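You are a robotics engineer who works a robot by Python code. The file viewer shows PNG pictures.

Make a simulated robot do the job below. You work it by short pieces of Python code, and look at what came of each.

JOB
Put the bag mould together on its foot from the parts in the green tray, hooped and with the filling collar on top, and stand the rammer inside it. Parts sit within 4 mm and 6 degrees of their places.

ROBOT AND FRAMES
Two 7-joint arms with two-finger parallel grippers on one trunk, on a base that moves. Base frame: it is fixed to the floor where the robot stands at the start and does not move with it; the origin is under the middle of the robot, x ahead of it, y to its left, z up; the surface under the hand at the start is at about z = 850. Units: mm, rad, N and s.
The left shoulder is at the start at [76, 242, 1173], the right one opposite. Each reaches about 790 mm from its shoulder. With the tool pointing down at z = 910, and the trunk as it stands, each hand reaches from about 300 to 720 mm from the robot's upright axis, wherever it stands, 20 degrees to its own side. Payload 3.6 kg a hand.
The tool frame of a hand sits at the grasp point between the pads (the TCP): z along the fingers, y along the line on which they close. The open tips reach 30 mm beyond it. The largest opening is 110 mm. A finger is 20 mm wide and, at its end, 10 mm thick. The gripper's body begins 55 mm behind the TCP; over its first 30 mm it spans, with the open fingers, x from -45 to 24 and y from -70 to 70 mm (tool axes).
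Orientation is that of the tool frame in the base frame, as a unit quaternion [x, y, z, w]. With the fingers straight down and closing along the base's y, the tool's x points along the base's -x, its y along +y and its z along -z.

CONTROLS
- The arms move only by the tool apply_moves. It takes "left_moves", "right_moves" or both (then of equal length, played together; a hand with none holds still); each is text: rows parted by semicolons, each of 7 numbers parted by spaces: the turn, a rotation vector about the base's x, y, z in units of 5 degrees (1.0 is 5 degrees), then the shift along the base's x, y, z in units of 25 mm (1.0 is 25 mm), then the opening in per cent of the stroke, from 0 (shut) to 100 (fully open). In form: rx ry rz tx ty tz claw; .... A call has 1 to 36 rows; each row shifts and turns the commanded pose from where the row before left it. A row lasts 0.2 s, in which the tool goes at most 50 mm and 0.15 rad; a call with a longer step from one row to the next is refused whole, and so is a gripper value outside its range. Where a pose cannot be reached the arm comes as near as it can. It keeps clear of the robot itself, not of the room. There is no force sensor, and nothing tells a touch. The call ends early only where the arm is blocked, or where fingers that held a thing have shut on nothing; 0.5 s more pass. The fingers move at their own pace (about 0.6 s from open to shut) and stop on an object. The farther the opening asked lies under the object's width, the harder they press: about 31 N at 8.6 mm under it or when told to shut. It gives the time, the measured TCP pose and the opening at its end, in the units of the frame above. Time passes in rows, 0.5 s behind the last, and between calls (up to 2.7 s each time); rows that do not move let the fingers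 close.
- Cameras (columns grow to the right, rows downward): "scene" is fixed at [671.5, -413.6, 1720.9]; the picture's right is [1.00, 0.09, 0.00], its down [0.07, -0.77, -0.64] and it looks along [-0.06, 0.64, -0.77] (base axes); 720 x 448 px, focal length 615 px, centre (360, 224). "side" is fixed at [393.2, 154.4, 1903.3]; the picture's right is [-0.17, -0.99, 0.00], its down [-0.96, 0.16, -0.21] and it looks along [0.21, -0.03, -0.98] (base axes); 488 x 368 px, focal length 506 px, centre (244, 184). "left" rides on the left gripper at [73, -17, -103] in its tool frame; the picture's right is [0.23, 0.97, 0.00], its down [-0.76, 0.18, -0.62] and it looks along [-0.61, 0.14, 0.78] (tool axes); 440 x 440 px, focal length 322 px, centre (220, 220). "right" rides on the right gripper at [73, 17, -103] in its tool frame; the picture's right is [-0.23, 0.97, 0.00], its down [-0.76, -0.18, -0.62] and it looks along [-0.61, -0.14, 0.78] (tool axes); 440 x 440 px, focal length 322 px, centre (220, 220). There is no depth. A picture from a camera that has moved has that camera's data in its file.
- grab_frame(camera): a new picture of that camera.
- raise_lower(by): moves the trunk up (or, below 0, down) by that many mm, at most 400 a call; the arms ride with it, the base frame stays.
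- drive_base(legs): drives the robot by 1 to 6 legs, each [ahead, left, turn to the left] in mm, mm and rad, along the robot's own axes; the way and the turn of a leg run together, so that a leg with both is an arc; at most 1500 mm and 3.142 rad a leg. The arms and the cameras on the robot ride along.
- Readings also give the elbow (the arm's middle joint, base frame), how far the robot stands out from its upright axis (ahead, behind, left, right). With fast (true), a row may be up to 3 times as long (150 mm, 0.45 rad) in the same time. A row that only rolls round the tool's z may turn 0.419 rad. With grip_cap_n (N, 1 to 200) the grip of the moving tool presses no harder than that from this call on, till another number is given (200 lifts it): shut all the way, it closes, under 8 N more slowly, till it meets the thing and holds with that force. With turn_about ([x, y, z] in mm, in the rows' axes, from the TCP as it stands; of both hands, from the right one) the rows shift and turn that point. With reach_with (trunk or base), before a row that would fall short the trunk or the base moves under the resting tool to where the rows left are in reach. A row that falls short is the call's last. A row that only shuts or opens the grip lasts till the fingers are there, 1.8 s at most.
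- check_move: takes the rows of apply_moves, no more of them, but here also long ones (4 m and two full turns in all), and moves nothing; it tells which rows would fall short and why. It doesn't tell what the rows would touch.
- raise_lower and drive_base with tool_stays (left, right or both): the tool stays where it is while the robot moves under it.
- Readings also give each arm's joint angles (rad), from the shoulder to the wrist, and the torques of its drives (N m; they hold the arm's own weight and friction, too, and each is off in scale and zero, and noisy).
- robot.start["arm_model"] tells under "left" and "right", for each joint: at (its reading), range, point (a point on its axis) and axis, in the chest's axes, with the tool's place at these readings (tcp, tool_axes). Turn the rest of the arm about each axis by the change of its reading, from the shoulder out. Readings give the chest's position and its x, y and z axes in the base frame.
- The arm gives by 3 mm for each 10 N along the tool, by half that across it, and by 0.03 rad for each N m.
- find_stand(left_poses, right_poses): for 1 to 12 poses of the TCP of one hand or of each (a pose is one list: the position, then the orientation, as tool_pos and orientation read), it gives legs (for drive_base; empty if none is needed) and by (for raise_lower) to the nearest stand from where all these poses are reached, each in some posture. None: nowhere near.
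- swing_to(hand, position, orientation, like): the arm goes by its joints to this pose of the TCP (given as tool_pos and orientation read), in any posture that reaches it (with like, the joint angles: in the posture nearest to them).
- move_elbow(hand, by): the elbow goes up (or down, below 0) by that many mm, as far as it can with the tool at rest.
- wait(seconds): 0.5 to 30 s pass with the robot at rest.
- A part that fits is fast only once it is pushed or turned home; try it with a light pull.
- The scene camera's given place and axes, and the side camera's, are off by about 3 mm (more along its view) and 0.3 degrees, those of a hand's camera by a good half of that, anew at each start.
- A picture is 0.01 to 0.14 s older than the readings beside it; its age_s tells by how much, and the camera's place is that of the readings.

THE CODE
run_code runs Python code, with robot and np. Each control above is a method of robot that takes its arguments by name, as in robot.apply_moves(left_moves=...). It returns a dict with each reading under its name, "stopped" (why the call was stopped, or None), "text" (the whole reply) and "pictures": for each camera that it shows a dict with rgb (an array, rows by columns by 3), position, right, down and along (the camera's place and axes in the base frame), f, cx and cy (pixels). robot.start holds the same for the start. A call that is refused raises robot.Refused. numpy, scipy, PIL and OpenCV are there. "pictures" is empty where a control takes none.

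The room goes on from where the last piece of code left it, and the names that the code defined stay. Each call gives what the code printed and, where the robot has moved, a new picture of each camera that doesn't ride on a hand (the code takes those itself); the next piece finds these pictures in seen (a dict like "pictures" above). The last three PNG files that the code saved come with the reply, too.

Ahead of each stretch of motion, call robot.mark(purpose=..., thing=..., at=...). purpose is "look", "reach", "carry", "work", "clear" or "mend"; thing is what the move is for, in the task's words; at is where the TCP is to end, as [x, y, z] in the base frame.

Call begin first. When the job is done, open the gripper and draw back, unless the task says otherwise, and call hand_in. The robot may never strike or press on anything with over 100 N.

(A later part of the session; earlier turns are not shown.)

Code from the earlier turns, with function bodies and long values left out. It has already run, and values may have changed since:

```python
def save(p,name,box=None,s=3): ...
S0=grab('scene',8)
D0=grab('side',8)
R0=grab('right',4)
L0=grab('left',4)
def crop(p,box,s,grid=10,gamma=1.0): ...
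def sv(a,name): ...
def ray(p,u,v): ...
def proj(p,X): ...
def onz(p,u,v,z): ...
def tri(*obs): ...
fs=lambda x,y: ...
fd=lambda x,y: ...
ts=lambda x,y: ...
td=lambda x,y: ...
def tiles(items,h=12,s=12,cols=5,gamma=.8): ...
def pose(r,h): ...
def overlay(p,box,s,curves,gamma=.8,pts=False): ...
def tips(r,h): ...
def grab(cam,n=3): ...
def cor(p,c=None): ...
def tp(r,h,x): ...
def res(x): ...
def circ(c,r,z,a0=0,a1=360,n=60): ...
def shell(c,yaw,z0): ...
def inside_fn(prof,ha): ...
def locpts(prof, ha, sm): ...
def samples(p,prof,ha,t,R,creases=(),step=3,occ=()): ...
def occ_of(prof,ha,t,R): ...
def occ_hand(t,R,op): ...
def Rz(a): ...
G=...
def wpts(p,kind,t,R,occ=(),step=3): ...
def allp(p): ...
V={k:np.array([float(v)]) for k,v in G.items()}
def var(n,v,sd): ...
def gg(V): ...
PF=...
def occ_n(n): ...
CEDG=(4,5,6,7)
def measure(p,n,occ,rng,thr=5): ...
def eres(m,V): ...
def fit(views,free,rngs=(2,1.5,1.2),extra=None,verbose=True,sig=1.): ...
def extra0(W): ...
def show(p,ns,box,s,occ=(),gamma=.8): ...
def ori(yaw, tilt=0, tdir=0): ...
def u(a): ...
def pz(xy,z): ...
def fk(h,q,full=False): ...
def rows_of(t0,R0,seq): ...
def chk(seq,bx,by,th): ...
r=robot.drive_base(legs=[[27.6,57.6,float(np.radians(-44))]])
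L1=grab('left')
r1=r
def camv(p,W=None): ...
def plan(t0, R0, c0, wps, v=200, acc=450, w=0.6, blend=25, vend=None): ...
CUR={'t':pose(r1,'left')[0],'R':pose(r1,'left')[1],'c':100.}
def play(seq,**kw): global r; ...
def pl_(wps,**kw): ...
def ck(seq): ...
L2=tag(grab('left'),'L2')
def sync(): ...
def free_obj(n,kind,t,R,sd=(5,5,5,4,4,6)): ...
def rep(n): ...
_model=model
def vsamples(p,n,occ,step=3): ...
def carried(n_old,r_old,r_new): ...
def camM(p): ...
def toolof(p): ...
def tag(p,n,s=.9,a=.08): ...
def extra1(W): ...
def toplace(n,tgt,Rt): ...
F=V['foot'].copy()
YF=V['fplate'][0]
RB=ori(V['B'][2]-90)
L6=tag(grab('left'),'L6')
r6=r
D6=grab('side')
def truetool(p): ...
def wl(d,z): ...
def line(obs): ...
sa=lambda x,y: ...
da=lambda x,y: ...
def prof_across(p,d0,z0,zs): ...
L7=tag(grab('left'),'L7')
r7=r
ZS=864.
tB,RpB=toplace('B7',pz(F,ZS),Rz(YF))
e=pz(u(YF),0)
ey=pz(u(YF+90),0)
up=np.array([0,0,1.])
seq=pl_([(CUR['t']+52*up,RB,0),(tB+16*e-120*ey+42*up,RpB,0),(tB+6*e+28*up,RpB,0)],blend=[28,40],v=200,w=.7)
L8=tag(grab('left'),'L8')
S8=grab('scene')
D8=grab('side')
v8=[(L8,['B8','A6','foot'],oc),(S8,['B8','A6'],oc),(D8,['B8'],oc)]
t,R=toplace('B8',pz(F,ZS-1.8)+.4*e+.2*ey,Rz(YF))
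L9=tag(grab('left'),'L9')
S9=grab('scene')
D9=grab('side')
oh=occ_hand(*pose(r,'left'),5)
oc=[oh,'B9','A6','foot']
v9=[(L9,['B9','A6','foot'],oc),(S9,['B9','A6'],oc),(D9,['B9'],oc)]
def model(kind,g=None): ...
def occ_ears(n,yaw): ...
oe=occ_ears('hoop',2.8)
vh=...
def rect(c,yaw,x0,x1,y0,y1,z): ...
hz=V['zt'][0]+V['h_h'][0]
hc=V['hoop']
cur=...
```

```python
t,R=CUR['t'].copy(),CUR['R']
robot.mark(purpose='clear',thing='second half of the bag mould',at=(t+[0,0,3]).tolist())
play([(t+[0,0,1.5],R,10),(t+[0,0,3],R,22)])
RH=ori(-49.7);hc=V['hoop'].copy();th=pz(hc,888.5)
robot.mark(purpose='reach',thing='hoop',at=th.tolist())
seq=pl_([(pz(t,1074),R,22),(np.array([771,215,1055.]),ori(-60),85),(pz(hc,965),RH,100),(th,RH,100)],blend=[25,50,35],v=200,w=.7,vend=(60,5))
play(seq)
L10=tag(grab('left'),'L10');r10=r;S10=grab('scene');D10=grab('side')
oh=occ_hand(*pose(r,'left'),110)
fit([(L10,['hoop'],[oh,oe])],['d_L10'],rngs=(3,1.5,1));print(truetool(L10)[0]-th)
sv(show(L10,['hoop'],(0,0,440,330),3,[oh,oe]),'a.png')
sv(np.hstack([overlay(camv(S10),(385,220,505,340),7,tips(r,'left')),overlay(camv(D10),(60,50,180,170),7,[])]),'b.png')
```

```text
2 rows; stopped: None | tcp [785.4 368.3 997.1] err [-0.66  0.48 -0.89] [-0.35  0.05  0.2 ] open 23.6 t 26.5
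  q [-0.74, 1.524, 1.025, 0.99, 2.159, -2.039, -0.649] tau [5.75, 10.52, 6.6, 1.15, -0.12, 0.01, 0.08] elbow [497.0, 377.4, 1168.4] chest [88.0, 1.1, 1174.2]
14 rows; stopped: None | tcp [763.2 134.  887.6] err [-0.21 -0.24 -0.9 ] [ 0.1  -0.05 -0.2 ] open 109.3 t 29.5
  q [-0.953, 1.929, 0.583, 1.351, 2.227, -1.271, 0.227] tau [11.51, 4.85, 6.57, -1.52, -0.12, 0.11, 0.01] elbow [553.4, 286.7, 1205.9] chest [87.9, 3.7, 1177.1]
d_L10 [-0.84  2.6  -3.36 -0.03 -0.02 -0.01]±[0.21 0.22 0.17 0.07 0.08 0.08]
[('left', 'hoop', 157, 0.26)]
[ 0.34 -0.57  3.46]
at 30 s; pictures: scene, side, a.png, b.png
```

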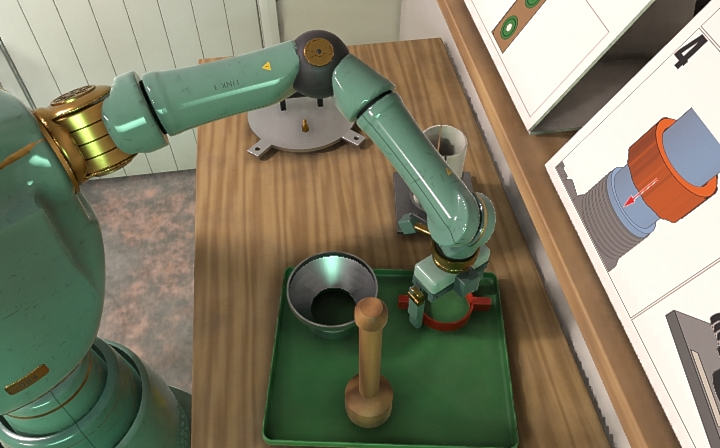

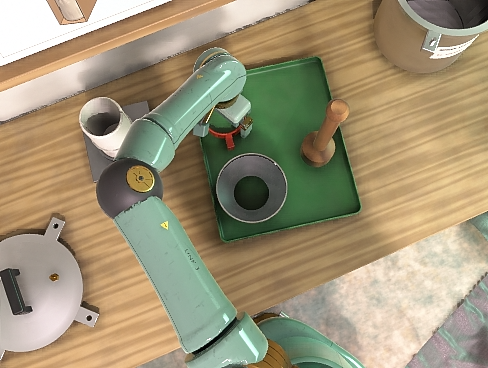

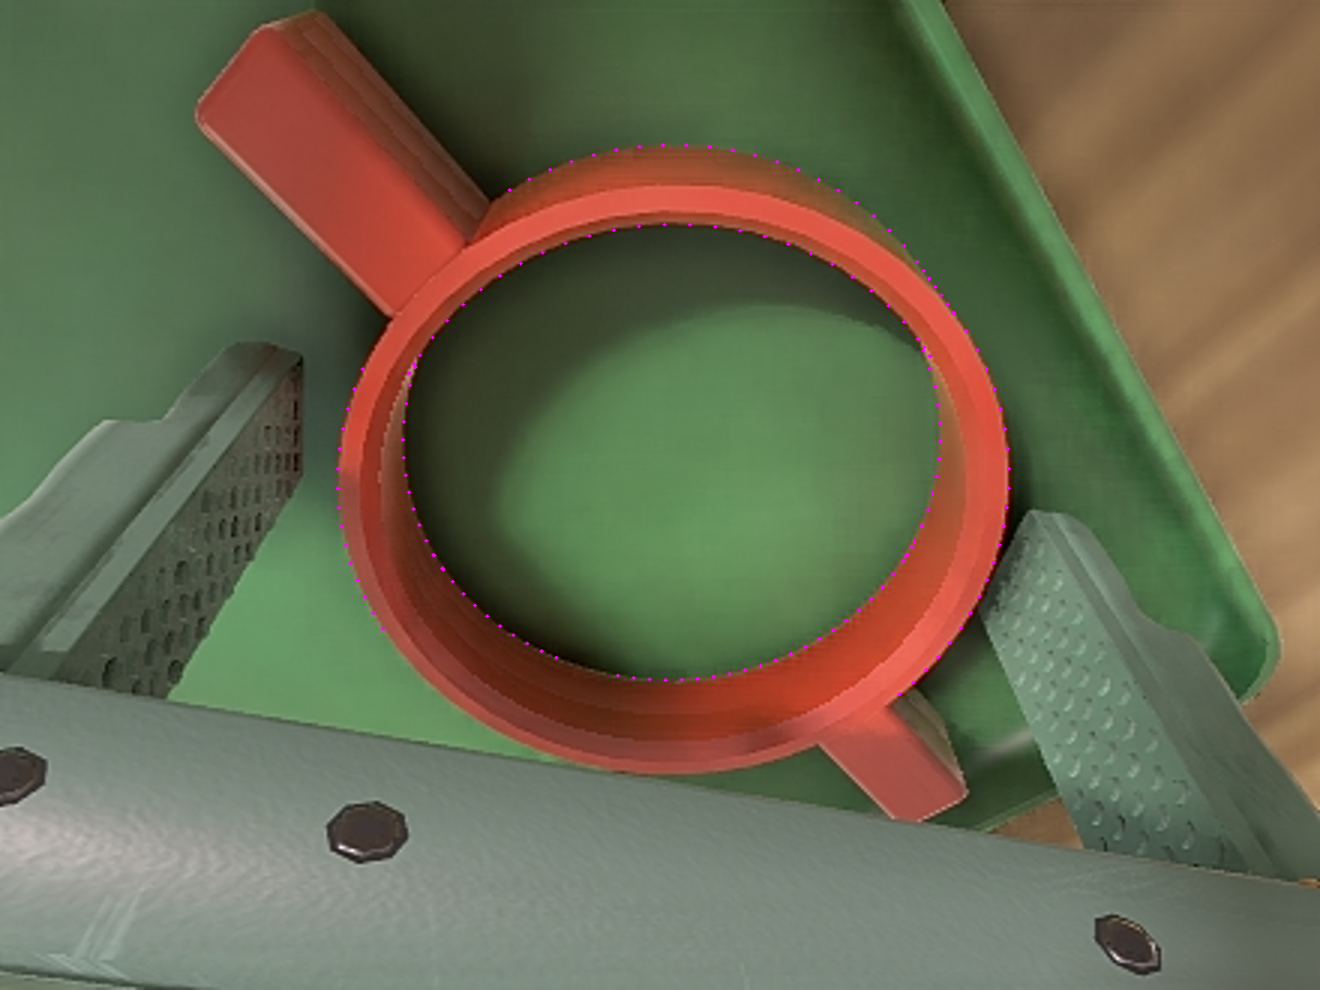

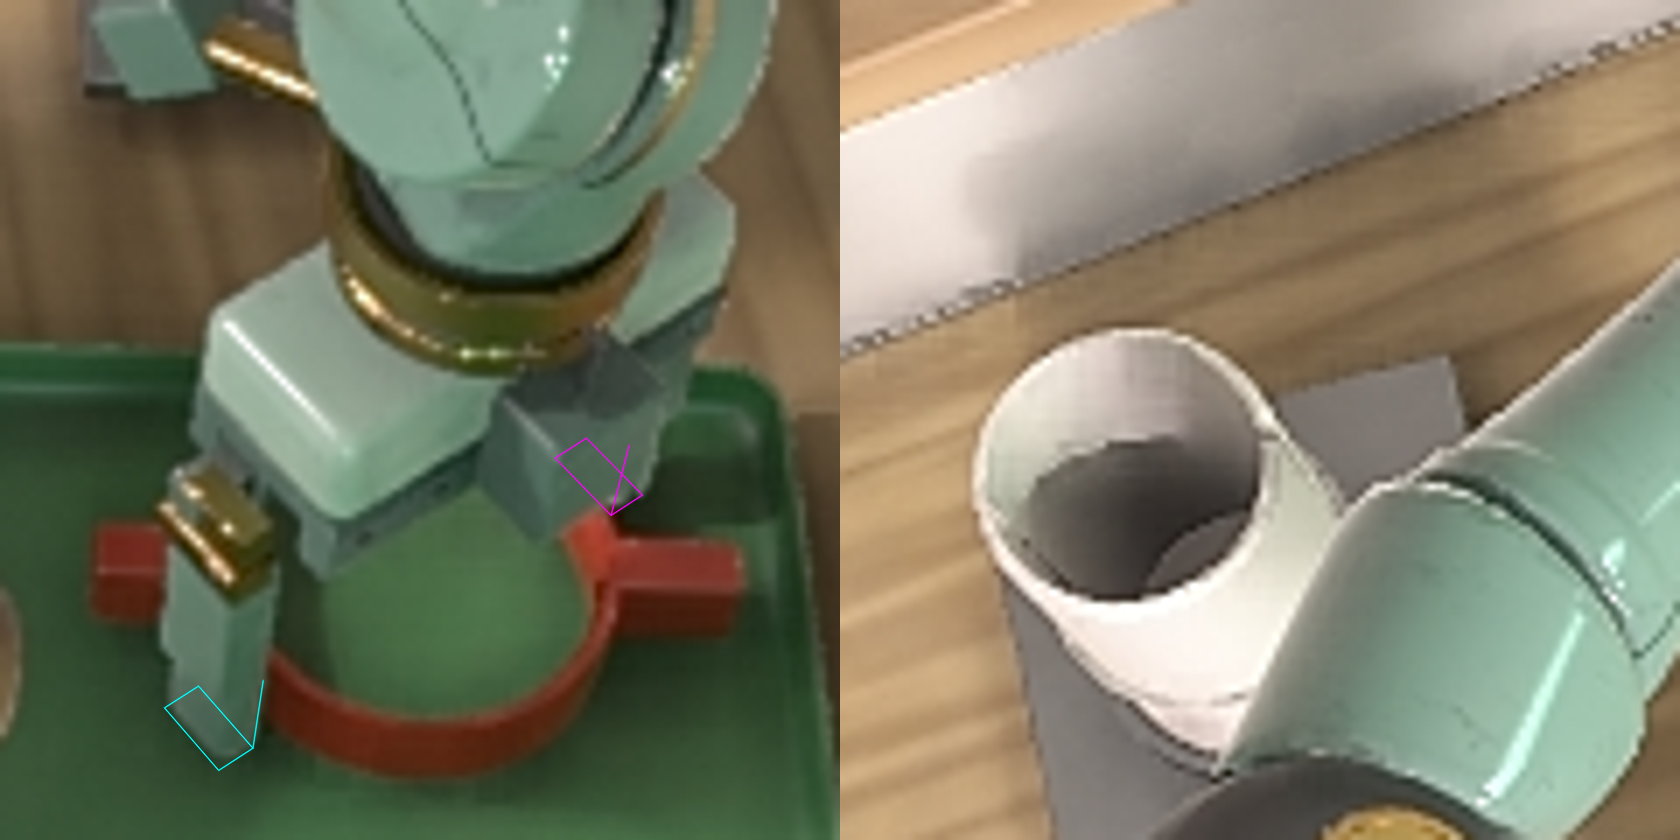

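```python
def vsamples(p,n,occ,step=3):
    kind,f=PF[n];t,R=f(V);q=camv(p);prof,ha,cr=model(kind,gg(V))
    near=p['name']=='left' and np.linalg.norm(q['position']-t)
    if kind=='shell' and near and near<330: cr=(5,6,7)
    if kind=='hoop' and near and near<220: cr=(2,3,4)
    sm=samples(q,prof,ha,t,R,cr,step,[occ_n(o) if isinstance(o,str) else o for o in occ if o!=n])
    if kind=='foot': sm=sm[np.isin(sm[:,0],cr)&(sm[:,3]==0)]
    if kind=='collar': sm=sm[np.isin(sm[:,0],CEDG)]
    return sm,q,prof,ha,t,R
vh.append((L10,['hoop'],[oh,oe]))
fit(vh,['hoop','h_ri','h_ro','h_h','h_cr','h_cz','d_L6','d_L7','d_L10'],rngs=(1.5,1,1));print(truetool(L10)[0]-th)
robot.mark(purpose='reach',thing='hoop',at=th.tolist())
play([(th,RH,91),(th,RH,70)])
L11=tag(grab('left'),'L11');r11=r;S11=grab('scene')
oh=occ_hand(*pose(r,'left'),92)
free_obj('H11','hoop',*PF['hoop'][1](V),sd=(3,3,1,2,2,.1));oe=occ_ears('H11',2.8)
fit([(L11,['H11'],[oh,oe]),(S11,['H11'],[oh,oe])],['H11','d_L11'],rngs=(3,2,1.5,1));rep('H11');print(truetool(L11)[0]-th)
sv(show(L11,['H11'],(0,0,440,330),3,[oh,oe]),'a.png')
```

```text
hoop [763.4  134.07]±[0.13 0.12]; h_ri [41.58]±[0.08]; h_ro [46.45]±[0.09]; h_h [21.57]±[0.25]; h_cr [2.03]±[0.07]; h_cz [2.82]±[0.2]; d_L6 [ 1.51 -0.75 -0.06  0.04  0.02 -0.01]±[0.18 0.24 0.3  0.05 0.05 0.05]; d_L7 [ 0.9  -0.2  -0.84  0.01  0.06 -0.02]±[0.16 0.16 0.27 0.05 0.05 0.05]; d_L10 [-1.    2.82 -3.21 -0.06 -0.02 -0.  ]±[0.23 0.25 0.3  0.07 0.07 0.08]
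[('scene', 'hoop', 179, 0.19), ('side', 'hoop', 181, 0.21), ('left', 'hoop', 140, 0.29), ('left', 'hoop', 120, 0.17), ('left', 'B', 236, 0.15), ('left', 'hoop', 83, 0.17), ('left', 'B7', 195, 0.1), ('left', 'hoop', 262, 0.17)]
[ 0.5  -0.88  3.52]
2 rows; stopped: None | tcp [763.8 134.2 887.8] err [ 0.39 -0.04 -0.7 ] [ 0.05  0.1  -0.2 ] open 92.3 t 30.5
  q [-0.953, 1.93, 0.583, 1.349, 2.229, -1.272, 0.227] tau [10.7, 4.94, 6.03, -1.3, -0.08, 0.11, 0.05] elbow [553.1, 285.7, 1208.3] chest [87.9, 3.7, 1177.1]
H11 [ 0.48  0.86 -1.48  0.18  0.14  0.  ]±[0.35 0.46 0.62 0.18 0.18 0.1 ]; d_L11 [-0.21  0.39 -1.28 -0.   -0.01 -0.  ]±[0.5  0.55 0.44 0.08 0.08 0.08]
[('left', 'H11', 276, 0.19), ('scene', 'H11', 71, 0.1)]
H11 at [763.87 134.93 854.04] lean(x,y) deg [ 0.14 -0.18] yaw 0.0
[ 1.15 -0.21  0.52]
at 31 s; pictures: scene, side, a.png
```

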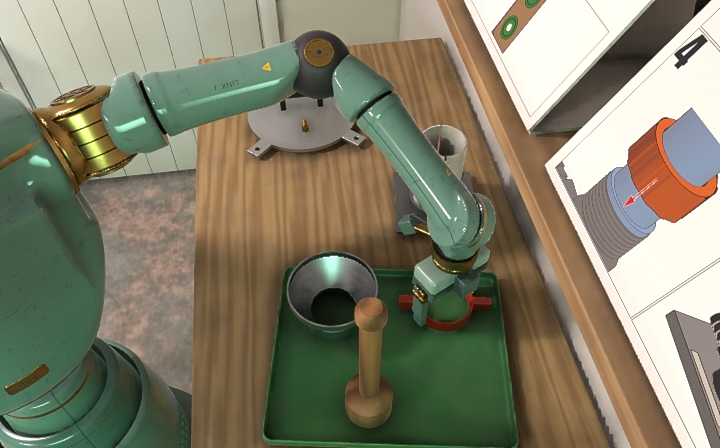

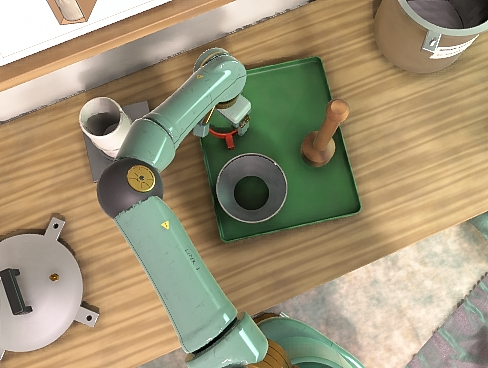

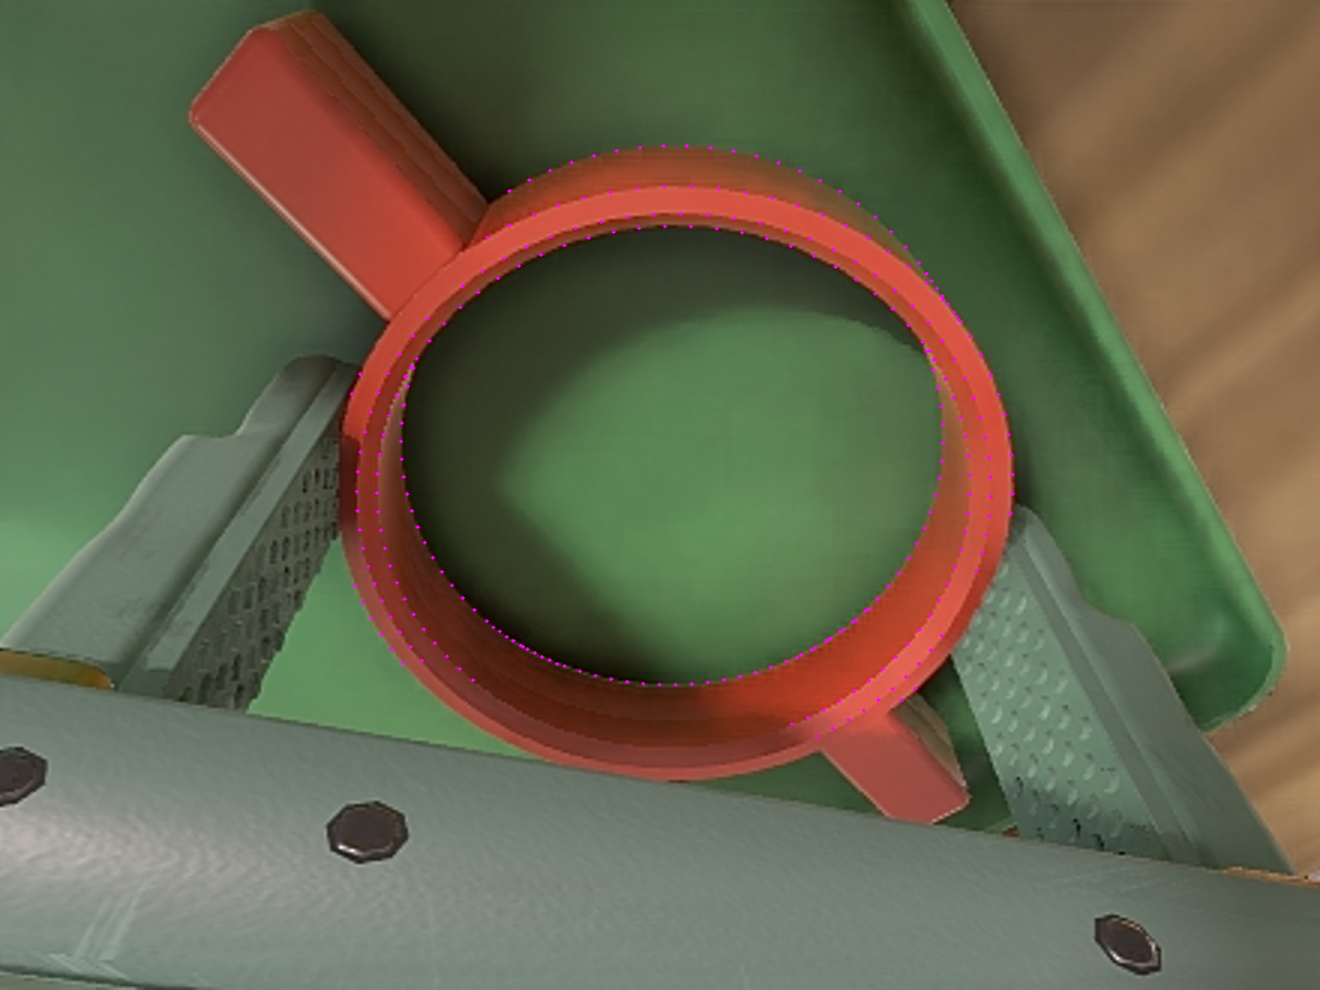

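```python
M=np.array([747.6,362.6]);ZT=864.1+V['H'][0]
RH2=ori(-47.3)
robot.mark(purpose='carry',thing='hoop',at=pz(M,972).tolist())
seq=pl_([(pz(hc,975),RH,70),(np.array([757,225,1070.]),RH2,70),(pz(M-[0,15],1068),RH2,70),(pz(M,1056),RH2,70)],blend=[55,40,15],v=190,w=.7)
play(seq)
L12=tag(grab('left'),'L12');r12=r;S12=grab('scene');D12=grab('side')
oh=occ_hand(*pose(r,'left'),92)
free_obj('H12','hoop',pz(M,1021),Rz(0),sd=(4,4,3,3,3,.1));oe=occ_ears('H12',5.2)
oc=[oh,oe,'H12','A6','B9','foot']
fit([(L12,['A6','B9','foot'],oc)],['d_L12'],rngs=(3,1.5,1))
v12=[(L12,['H12','A6','B9','foot'],oc),(S12,['H12','A6','B9'],oc),(D12,['H12'],oc)]
fit(v12,['H12','d_L12'],rngs=(4,2,1.5,1));rep('H12');print(truetool(L12)[0]-CUR['t'])
ns=['H12','A6','B9','foot']
sv(show(L12,ns,(40,0,400,300),3.5,oc),'a.png')
sv(np.hstack([show(S12,ns,(390,90,500,230),7,oc),show(D12,ns,(45,60,155,200),7,oc)]),'b.png')
```

```text
13 rows; stopped: None | tcp [ 746.4  362.2 1054.4] err [-1.2 -0.4 -1.6] [0.09 0.21 0.01] open 92.3 t 33.5
  q [-0.312, 1.379, 1.014, 1.232, 2.334, -2.679, 0.508] tau [4.93, 15.17, 6.6, 3.04, -0.06, 0.01, 0.07] elbow [483.2, 391.2, 1133.6] chest [88.1, 3.9, 1176.6]
d_L12 [ 0.18 -0.17 -0.   -0.03  0.04 -0.02]±[0.2  0.21 0.22 0.06 0.06 0.07]
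[('left', 'A6', 157, 0.24), ('left', 'B9', 147, 0.47), ('left', 'foot', 106, 0.19)]
H12 [-1.16  0.66 -0.31 -0.03  0.25  0.  ]±[0.11 0.09 0.19 0.17 0.17 0.1 ]; d_L12 [ 0.19 -0.16 -0.03 -0.03  0.04 -0.02]±[0.19 0.19 0.17 0.05 0.06 0.07]
[('left', 'H12', 275, 0.13), ('left', 'A6', 168, 0.23), ('left', 'B9', 148, 0.46), ('left', 'foot', 107, 0.19), ('scene', 'H12', 84, 0.21), ('scene', 'A6', 117, 0.1), ('scene', 'B9', 148, 0.4), ('side', 'H12', 46, 0.35)]
H12 at [ 746.44  363.26 1020.69] lean(x,y) deg [0.25 0.03] yaw 360.0
[-0.26 -0.09 -0.44]
at 34 s; pictures: scene, side, a.png, b.png
```

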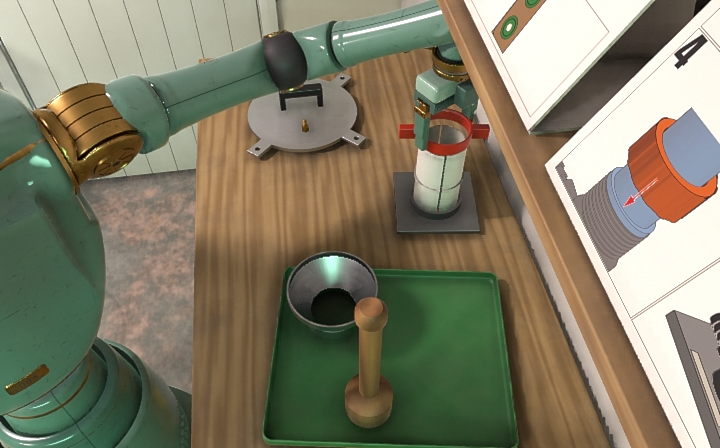

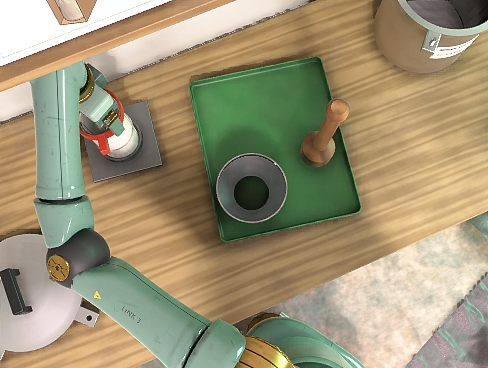

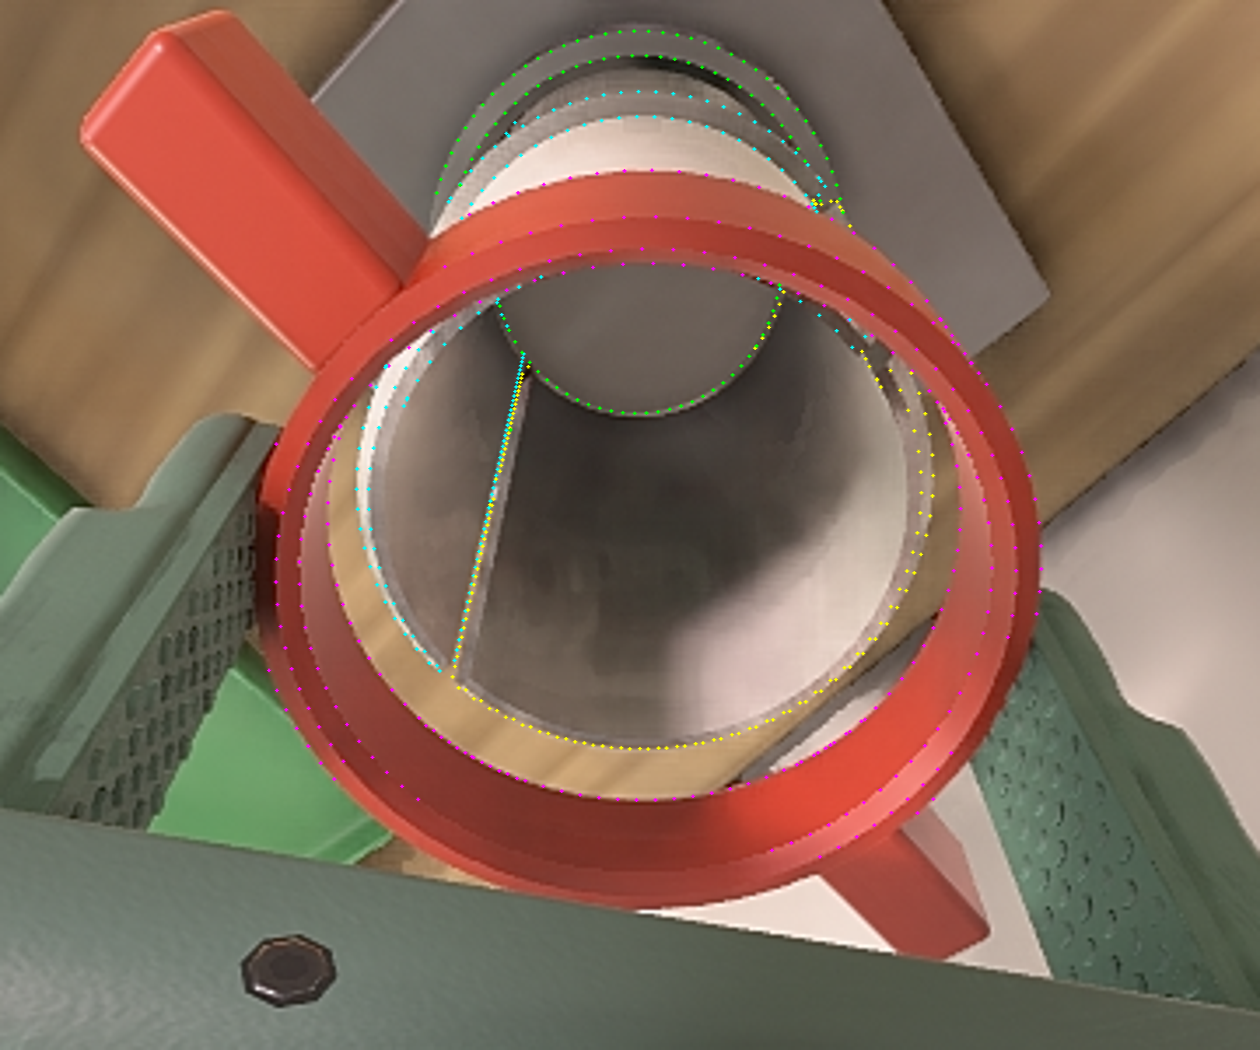

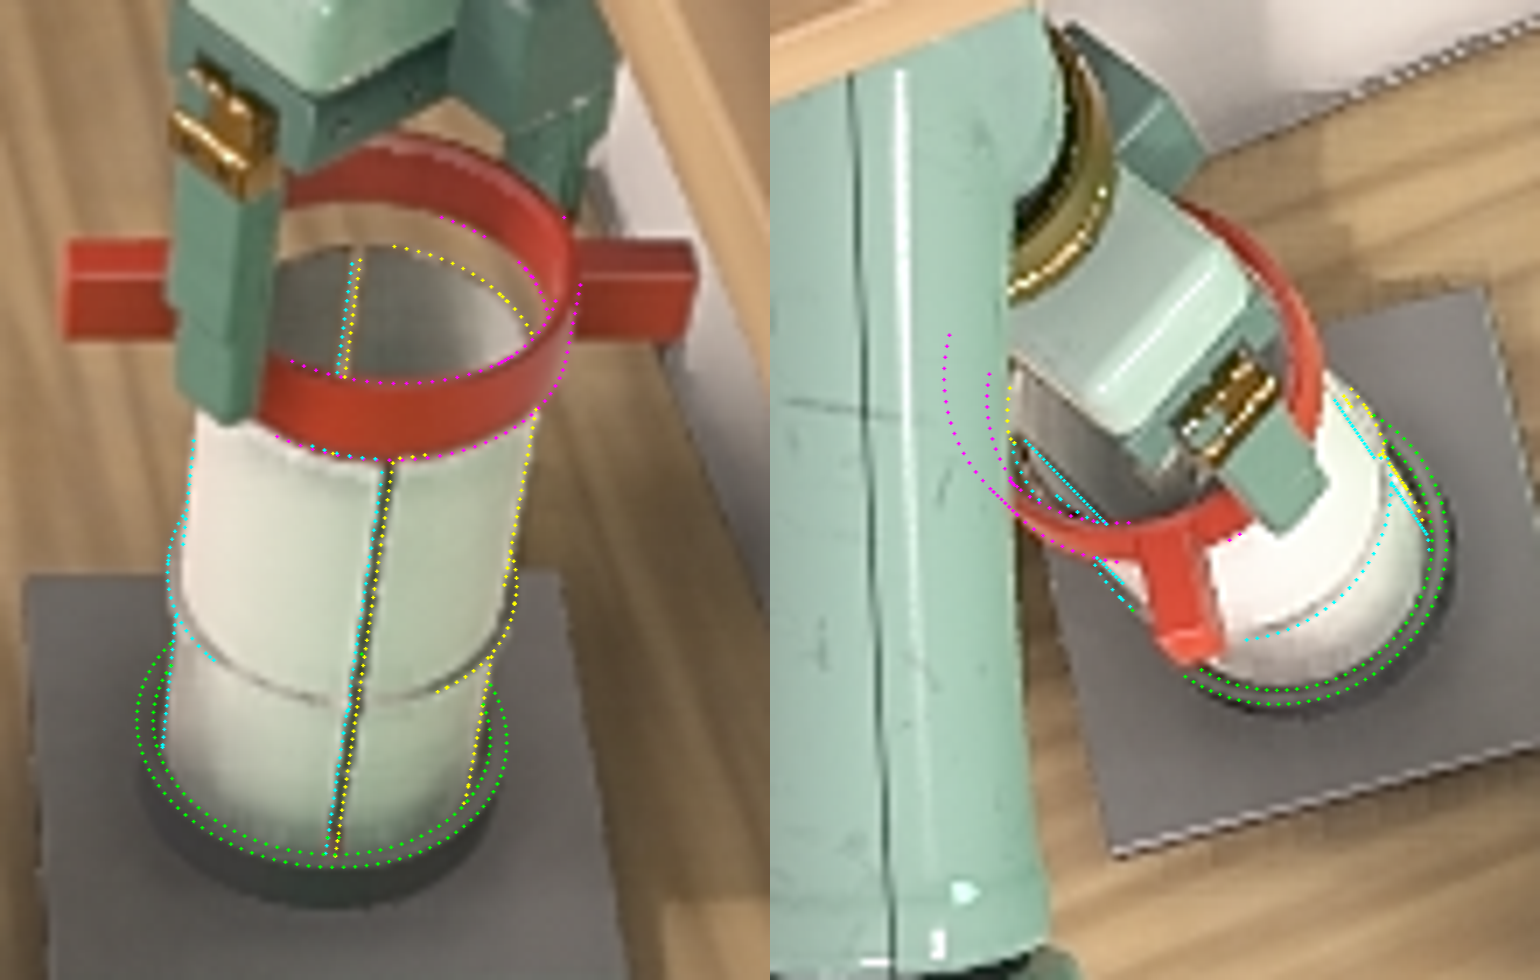

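```python
free_obj('B12','shell',*PF['B9'][1](V),sd=(.5,.5,.3,.5,.5,.5))
oc=[oh,oe,'H12','A6','B12','foot']
v12=[(L12,['H12','A6','B12','foot'],oc),(S12,['H12','A6','B12'],oc)]
fit(v12,['H12','B12','d_L12'],rngs=(1.5,1));rep('H12');rep('B12')
tops=[PF[n][1](V)[0]+PF[n][1](V)[1].apply([0,0,140]) for n in('A6','B12')];print(tops)
M=np.mean(tops,0)[:2];ZB=864.1+V['zb'][0]
t,R=toplace('H12',pz(M,ZB-1.5),Rz(0));print(t,CUR['t'])
robot.mark(purpose='carry',thing='hoop',at=t.tolist())
z0=CUR['t'][2]
seq=[(pz(t,z),R,70) for z in z0-np.array([1.5,4,7.5,11.5,16,22,30,39,48,57,65,72,78,82])]+[(t,R,70)]
print([round(x[0][2],1) for x in seq])
play(seq)
L13=tag(grab('left'),'L13');r13=r;S13=grab('scene');D13=grab('side')
oh=occ_hand(*pose(r,'left'),92)
free_obj('H13','hoop',pz(M,ZB),Rz(0),sd=(2,2,3,3,3,.1));oe=occ_ears('H13',5.2)
oc=[oh,oe,'H13','A6','B12','foot'];ns=['H13','A6','B12','foot']
fit([(L13,ns,oc),(S13,['H13'],oc)],['H13','d_L13'],rngs=(3,2,1.5,1));rep('H13');print(ZB)
sv(show(L13,ns,(0,0,440,330),3,oc),'a.png')
sv(np.hstack([show(S13,ns,(390,90,500,230),7,oc),show(D13,ns,(45,60,155,200),7,oc)]),'b.png')
```

```text
H12 [-1.13  0.64 -0.24 -0.01  0.27  0.  ]±[0.12 0.12 0.24 0.17 0.17 0.1 ]; B12 [ 0.25 -0.08 -0.03 -0.01 -0.05 -0.7 ]±[0.28 0.33 0.23 0.15 0.16 0.25]; d_L12 [ 0.19 -0.05 -0.05 -0.01  0.04 -0.02]±[0.22 0.24 0.22 0.05 0.06 0.07]
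[('left', 'H12', 274, 0.12), ('left', 'A6', 167, 0.24), ('left', 'B12', 150, 0.33), ('left', 'foot', 106, 0.2), ('scene', 'H12', 84, 0.19), ('scene', 'A6', 117, 0.1), ('scene', 'B12', 148, 0.32)]
H12 at [ 746.47  363.24 1020.76] lean(x,y) deg [0.27 0.01] yaw 360.0
B12 at [747.68 362.81 864.09] lean(x,y) deg [-0.24  0.02] yaw 4.71
[array([ 747.72,  362.77, 1004.09]), array([ 747.1 ,  362.85, 1004.09])]
[748.37 362.16 970.71] [ 747.6  362.6 1056. ]
[np.float64(1054.5), np.float64(1052.0), np.float64(1048.5), np.float64(1044.5), np.float64(1040.0), np.float64(1034.0), np.float64(1026.0), np.float64(1017.0), np.float64(1008.0), np.float64(999.0), np.float64(991.0), np.float64(984.0), np.float64(978.0), np.float64(974.0), np.float64(970.7)]
15 rows; stopped: None | tcp [749.8 362.4 972.2] err [1.43 0.24 1.49] [ 0.1  -0.03  0.02] open 92.3 t 36.8
  q [-0.274, 1.258, 0.846, 1.264, 2.023, -2.325, 0.236] tau [4.72, 15.56, 7.16, 2.75, -0.06, 0.14, 0.0] elbow [469.8, 392.6, 1097.1] chest [86.7, 2.9, 1175.7]
H13 [-1.83 -1.32 -0.2  -1.53  0.23  0.  ]±[0.31 0.29 0.48 0.77 0.75 0.1 ]; d_L13 [-0.91 -1.23 -1.16 -0.15 -0.01  0.01]±[0.13 0.08 0.18 0.04 0.06 0.07]
[('left', 'H13', 95, 0.85), ('left', 'A6', 136, 0.19), ('left', 'B12', 69, 0.9), ('left', 'foot', 58, 0.26), ('scene', 'H13', 60, 0.35)]
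H13 at [745.58 361.5  936.77] lean(x,y) deg [0.23 1.53] yaw 360.0
936.9647658220367
at 37 s; pictures: scene, side, a.png, b.png
```

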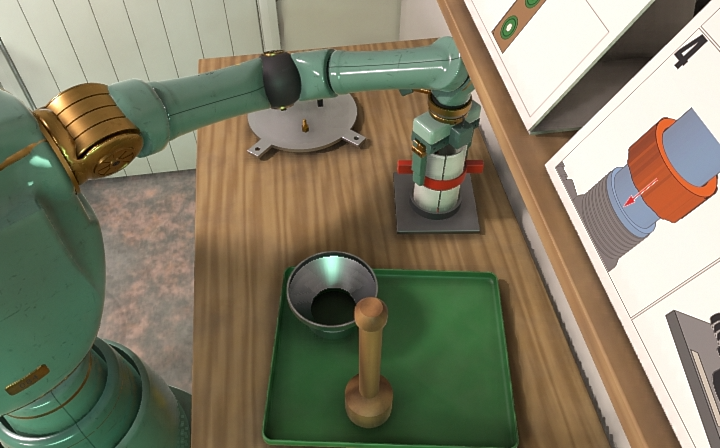

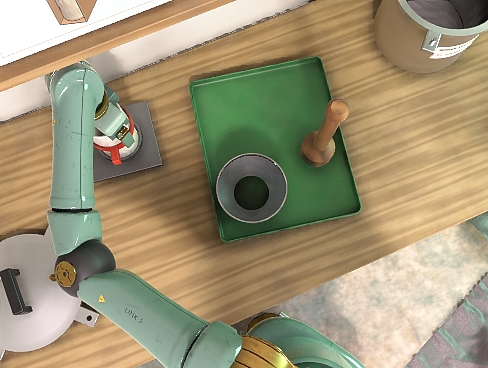

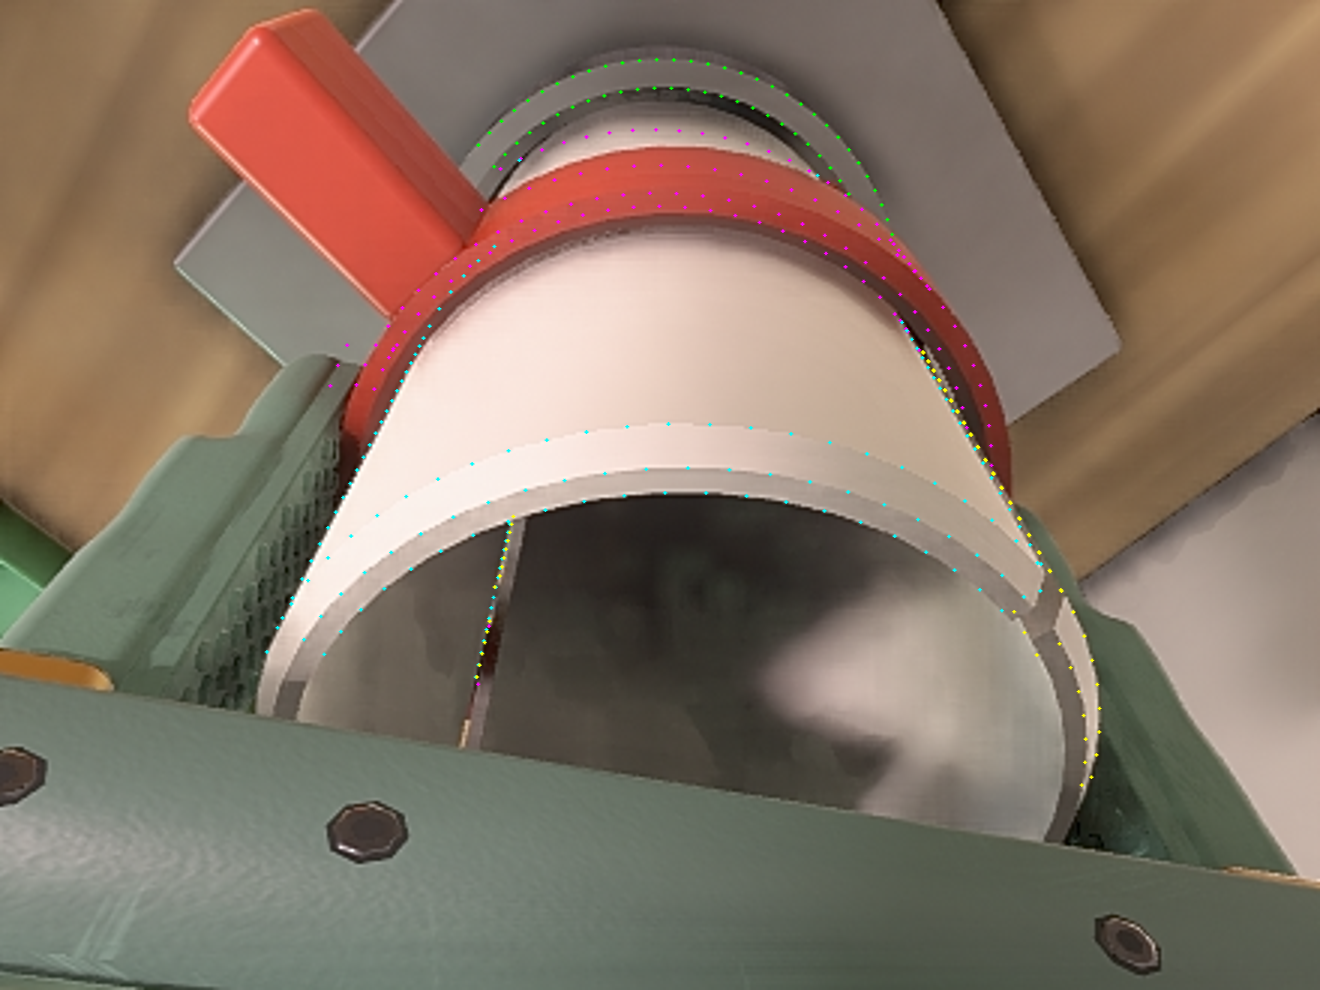

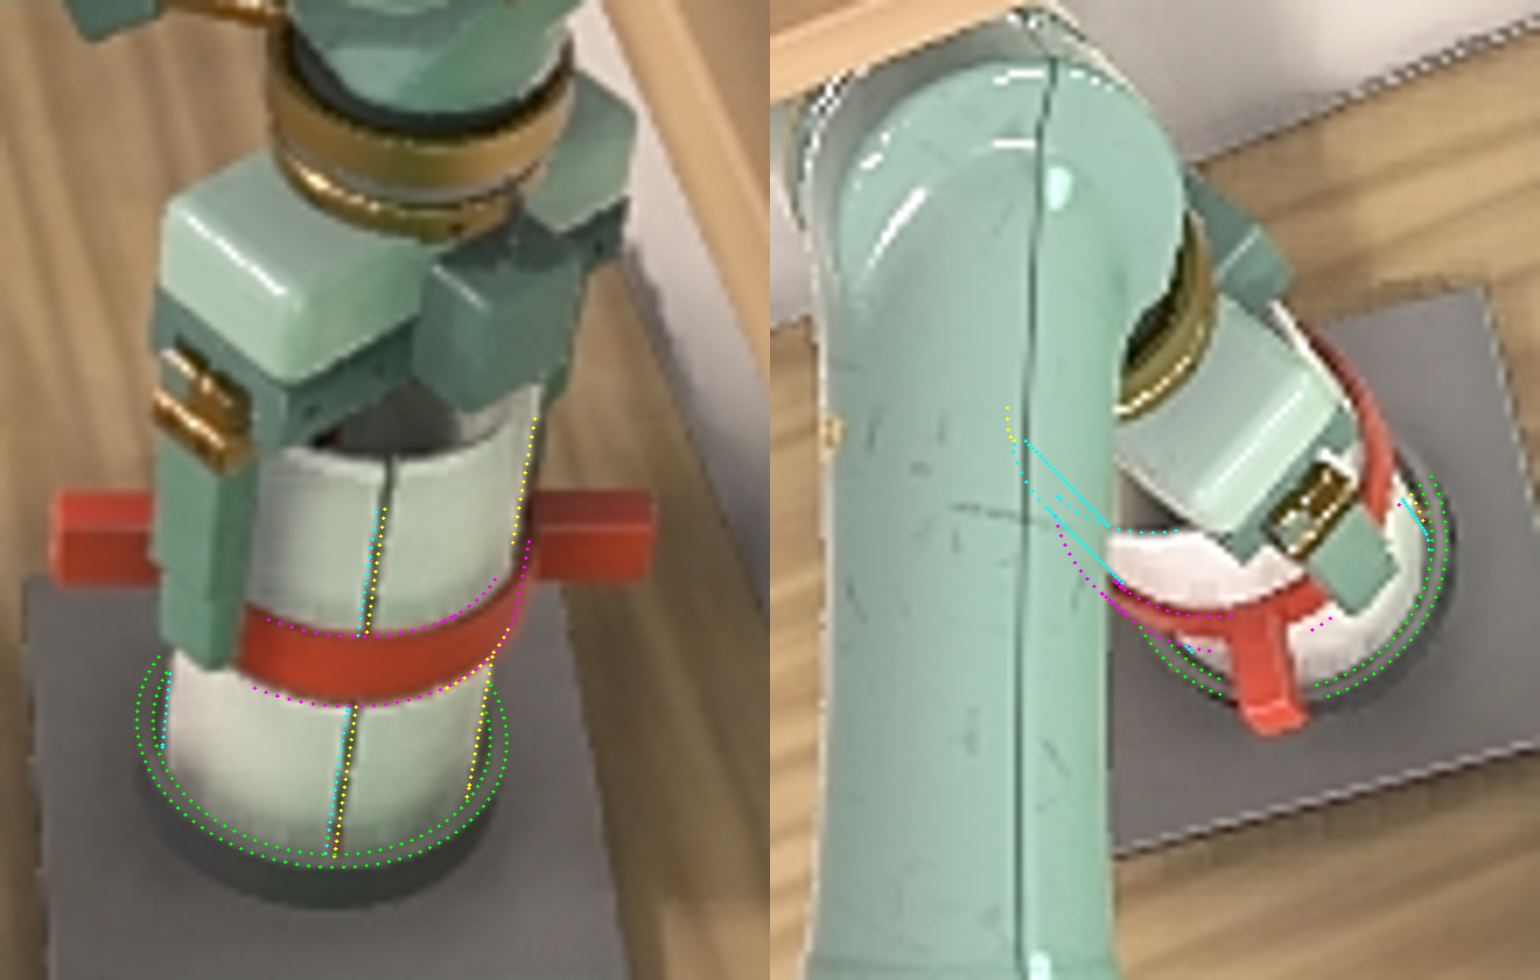

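```python
t,R=CUR['t']+[-.3,0,-2.5],CUR['R']
robot.mark(purpose='work',thing='hoop',at=t.tolist())
play([(t,R,70)])
L14=tag(grab('left'),'L14');r14=r
oh=occ_hand(*pose(r,'left'),92);V['H13'][:]=0;oc=[oh,oe,'H13','A6','B12','foot']
for p in(L13,L14):
    fit([(p,['A6','foot'],oc)],[p['id']],rngs=(3,2,1));print(truetool(p)[0])
cc=V['collar'];z=V['zt'][0]
cur=[circ(cc,70.1,z+76),circ(cc,70.1,z+66),circ(cc,45,z+20),circ(cc,45,z)]
sv(np.vstack([np.hstack([overlay(camv(R0),(370,90,440,170),8,c,.6),overlay(camv(L0),(0,105,70,185),8,c,.6)]) for c in([],cur)]),'a.png')
sv(np.vstack([np.hstack([overlay(camv(S10),(280,280,385,345),8,c,.6),overlay(camv(L2),(370,0,440,65),8,c,.6)]) for c in([],cur)]),'b.png')
```

```text
1 rows; stopped: None | tcp [747.1 362.9 969.9] err [-0.97  0.74  1.69] [-0.    0.01  0.01] open 92.3 t 37.3
  q [-0.272, 1.251, 0.845, 1.264, 2.014, -2.32, 0.229] tau [4.61, 15.61, 6.78, 3.17, -0.06, 0.09, 0.03] elbow [468.4, 395.3, 1098.7] chest [86.8, 3.0, 1175.7]
d_L13 [-0.88 -1.19 -1.21 -0.13 -0.04 -0.01]±[0.13 0.08 0.23 0.05 0.06 0.07]
[('left', 'A6', 127, 0.2), ('left', 'foot', 57, 0.39)]
[748.86 362.26 973.61]
d_L14 [ 0.51 -0.55 -0.83 -0.06  0.03  0.01]±[0.13 0.07 0.2  0.05 0.06 0.07]
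[('left', 'A6', 131, 0.14), ('left', 'foot', 57, 0.29)]
[748.41 362.94 970.73]
at 37 s; pictures: scene, side, a.png, b.png
```

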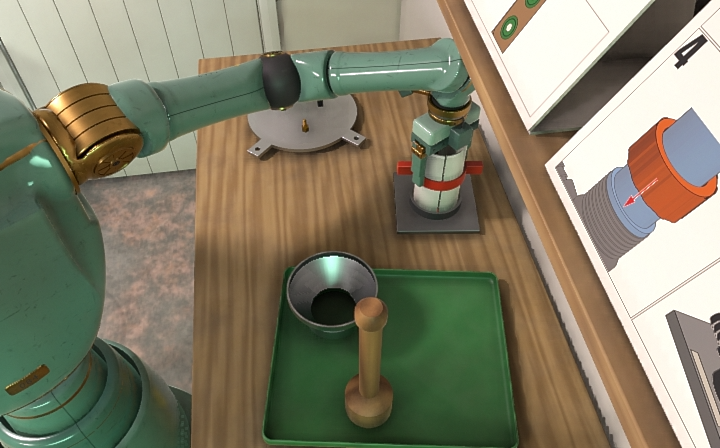

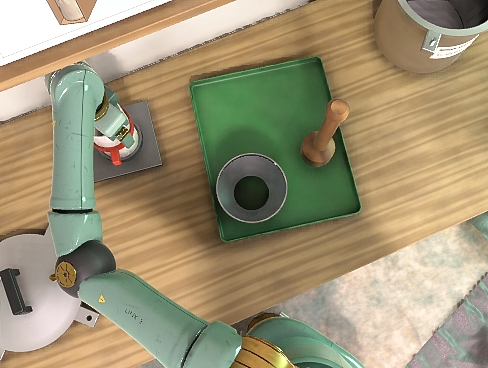

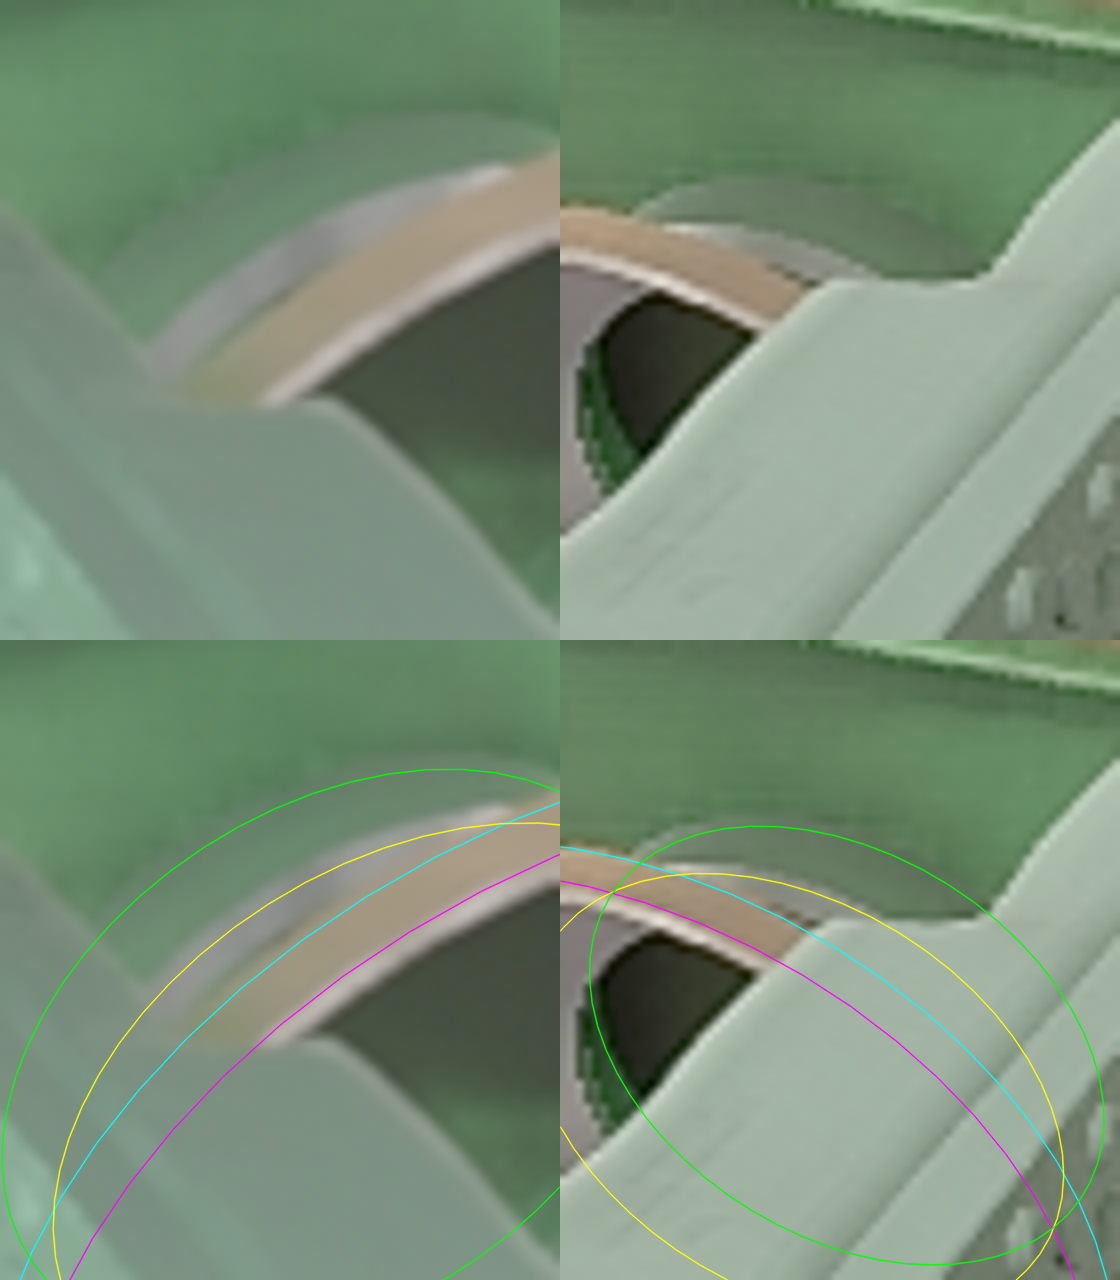

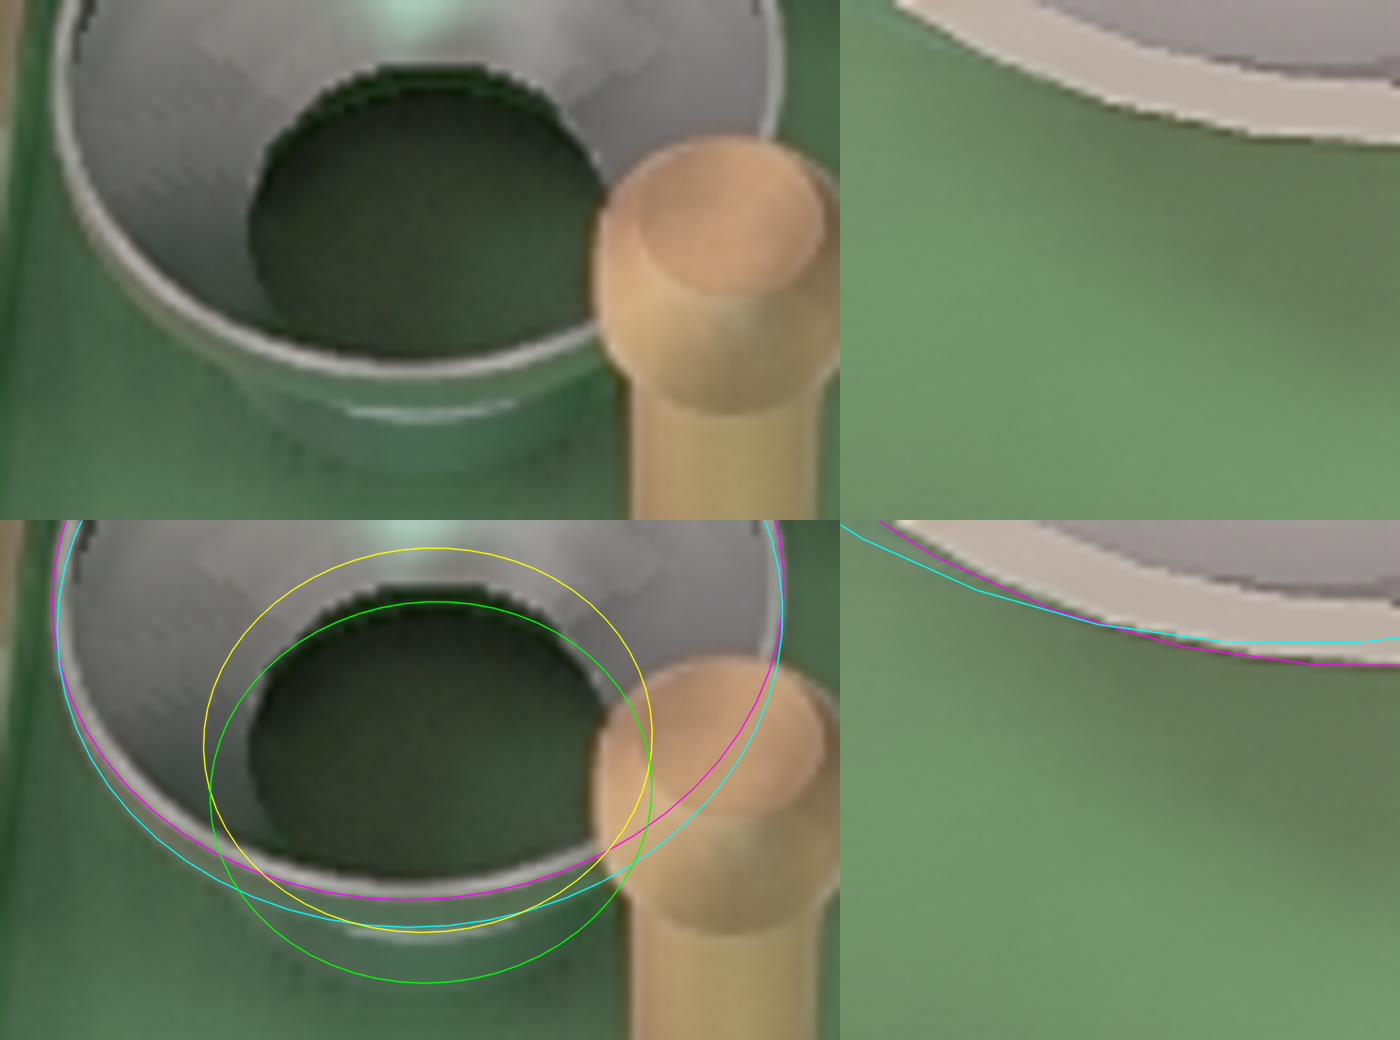

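```python
t,R=CUR['t']+[0,0,-3],CUR['R']
robot.mark(purpose='work',thing='hoop',at=t.tolist())
play([(t,R,70)])
L15=tag(grab('left'),'L15');r15=r;S15=grab('scene')
oh=occ_hand(*pose(r,'left'),92);oc=[oh,oe,'H13','A6','B12','foot']
fit([(L15,['A6','foot'],oc)],['d_L15'],rngs=(3,2,1));print(truetool(L15)[0])
sv(np.hstack([crop(L14,(40,0,400,260),2),crop(L15,(40,0,400,260),2)]),'a.png')
sv(np.hstack([crop(p,(390,110,500,230),6) for p in(S13,S15)]),'b.png')
```

```text
1 rows; stopped: None | tcp [747.1 362.6 969.7] err [-0.97  0.44  4.49] [ 0.04  0.12 -0.24] open 92.3 t 37.8
  q [-0.267, 1.255, 0.833, 1.257, 2.012, -2.313, 0.222] tau [3.99, 13.31, 5.84, 2.94, -0.09, 0.31, 0.06] elbow [465.4, 394.0, 1095.3] chest [87.8, 1.3, 1177.0]
d_L15 [-0.67 -0.71 -2.11 -0.05 -0.04 -0.  ]±[0.19 0.44 0.6  0.06 0.07 0.07]
[('left', 'A6', 85, 0.75), ('left', 'foot', 57, 0.15)]
[748.78 362.63 970.09]
at 38 s; pictures: scene, side, a.png, b.png
```

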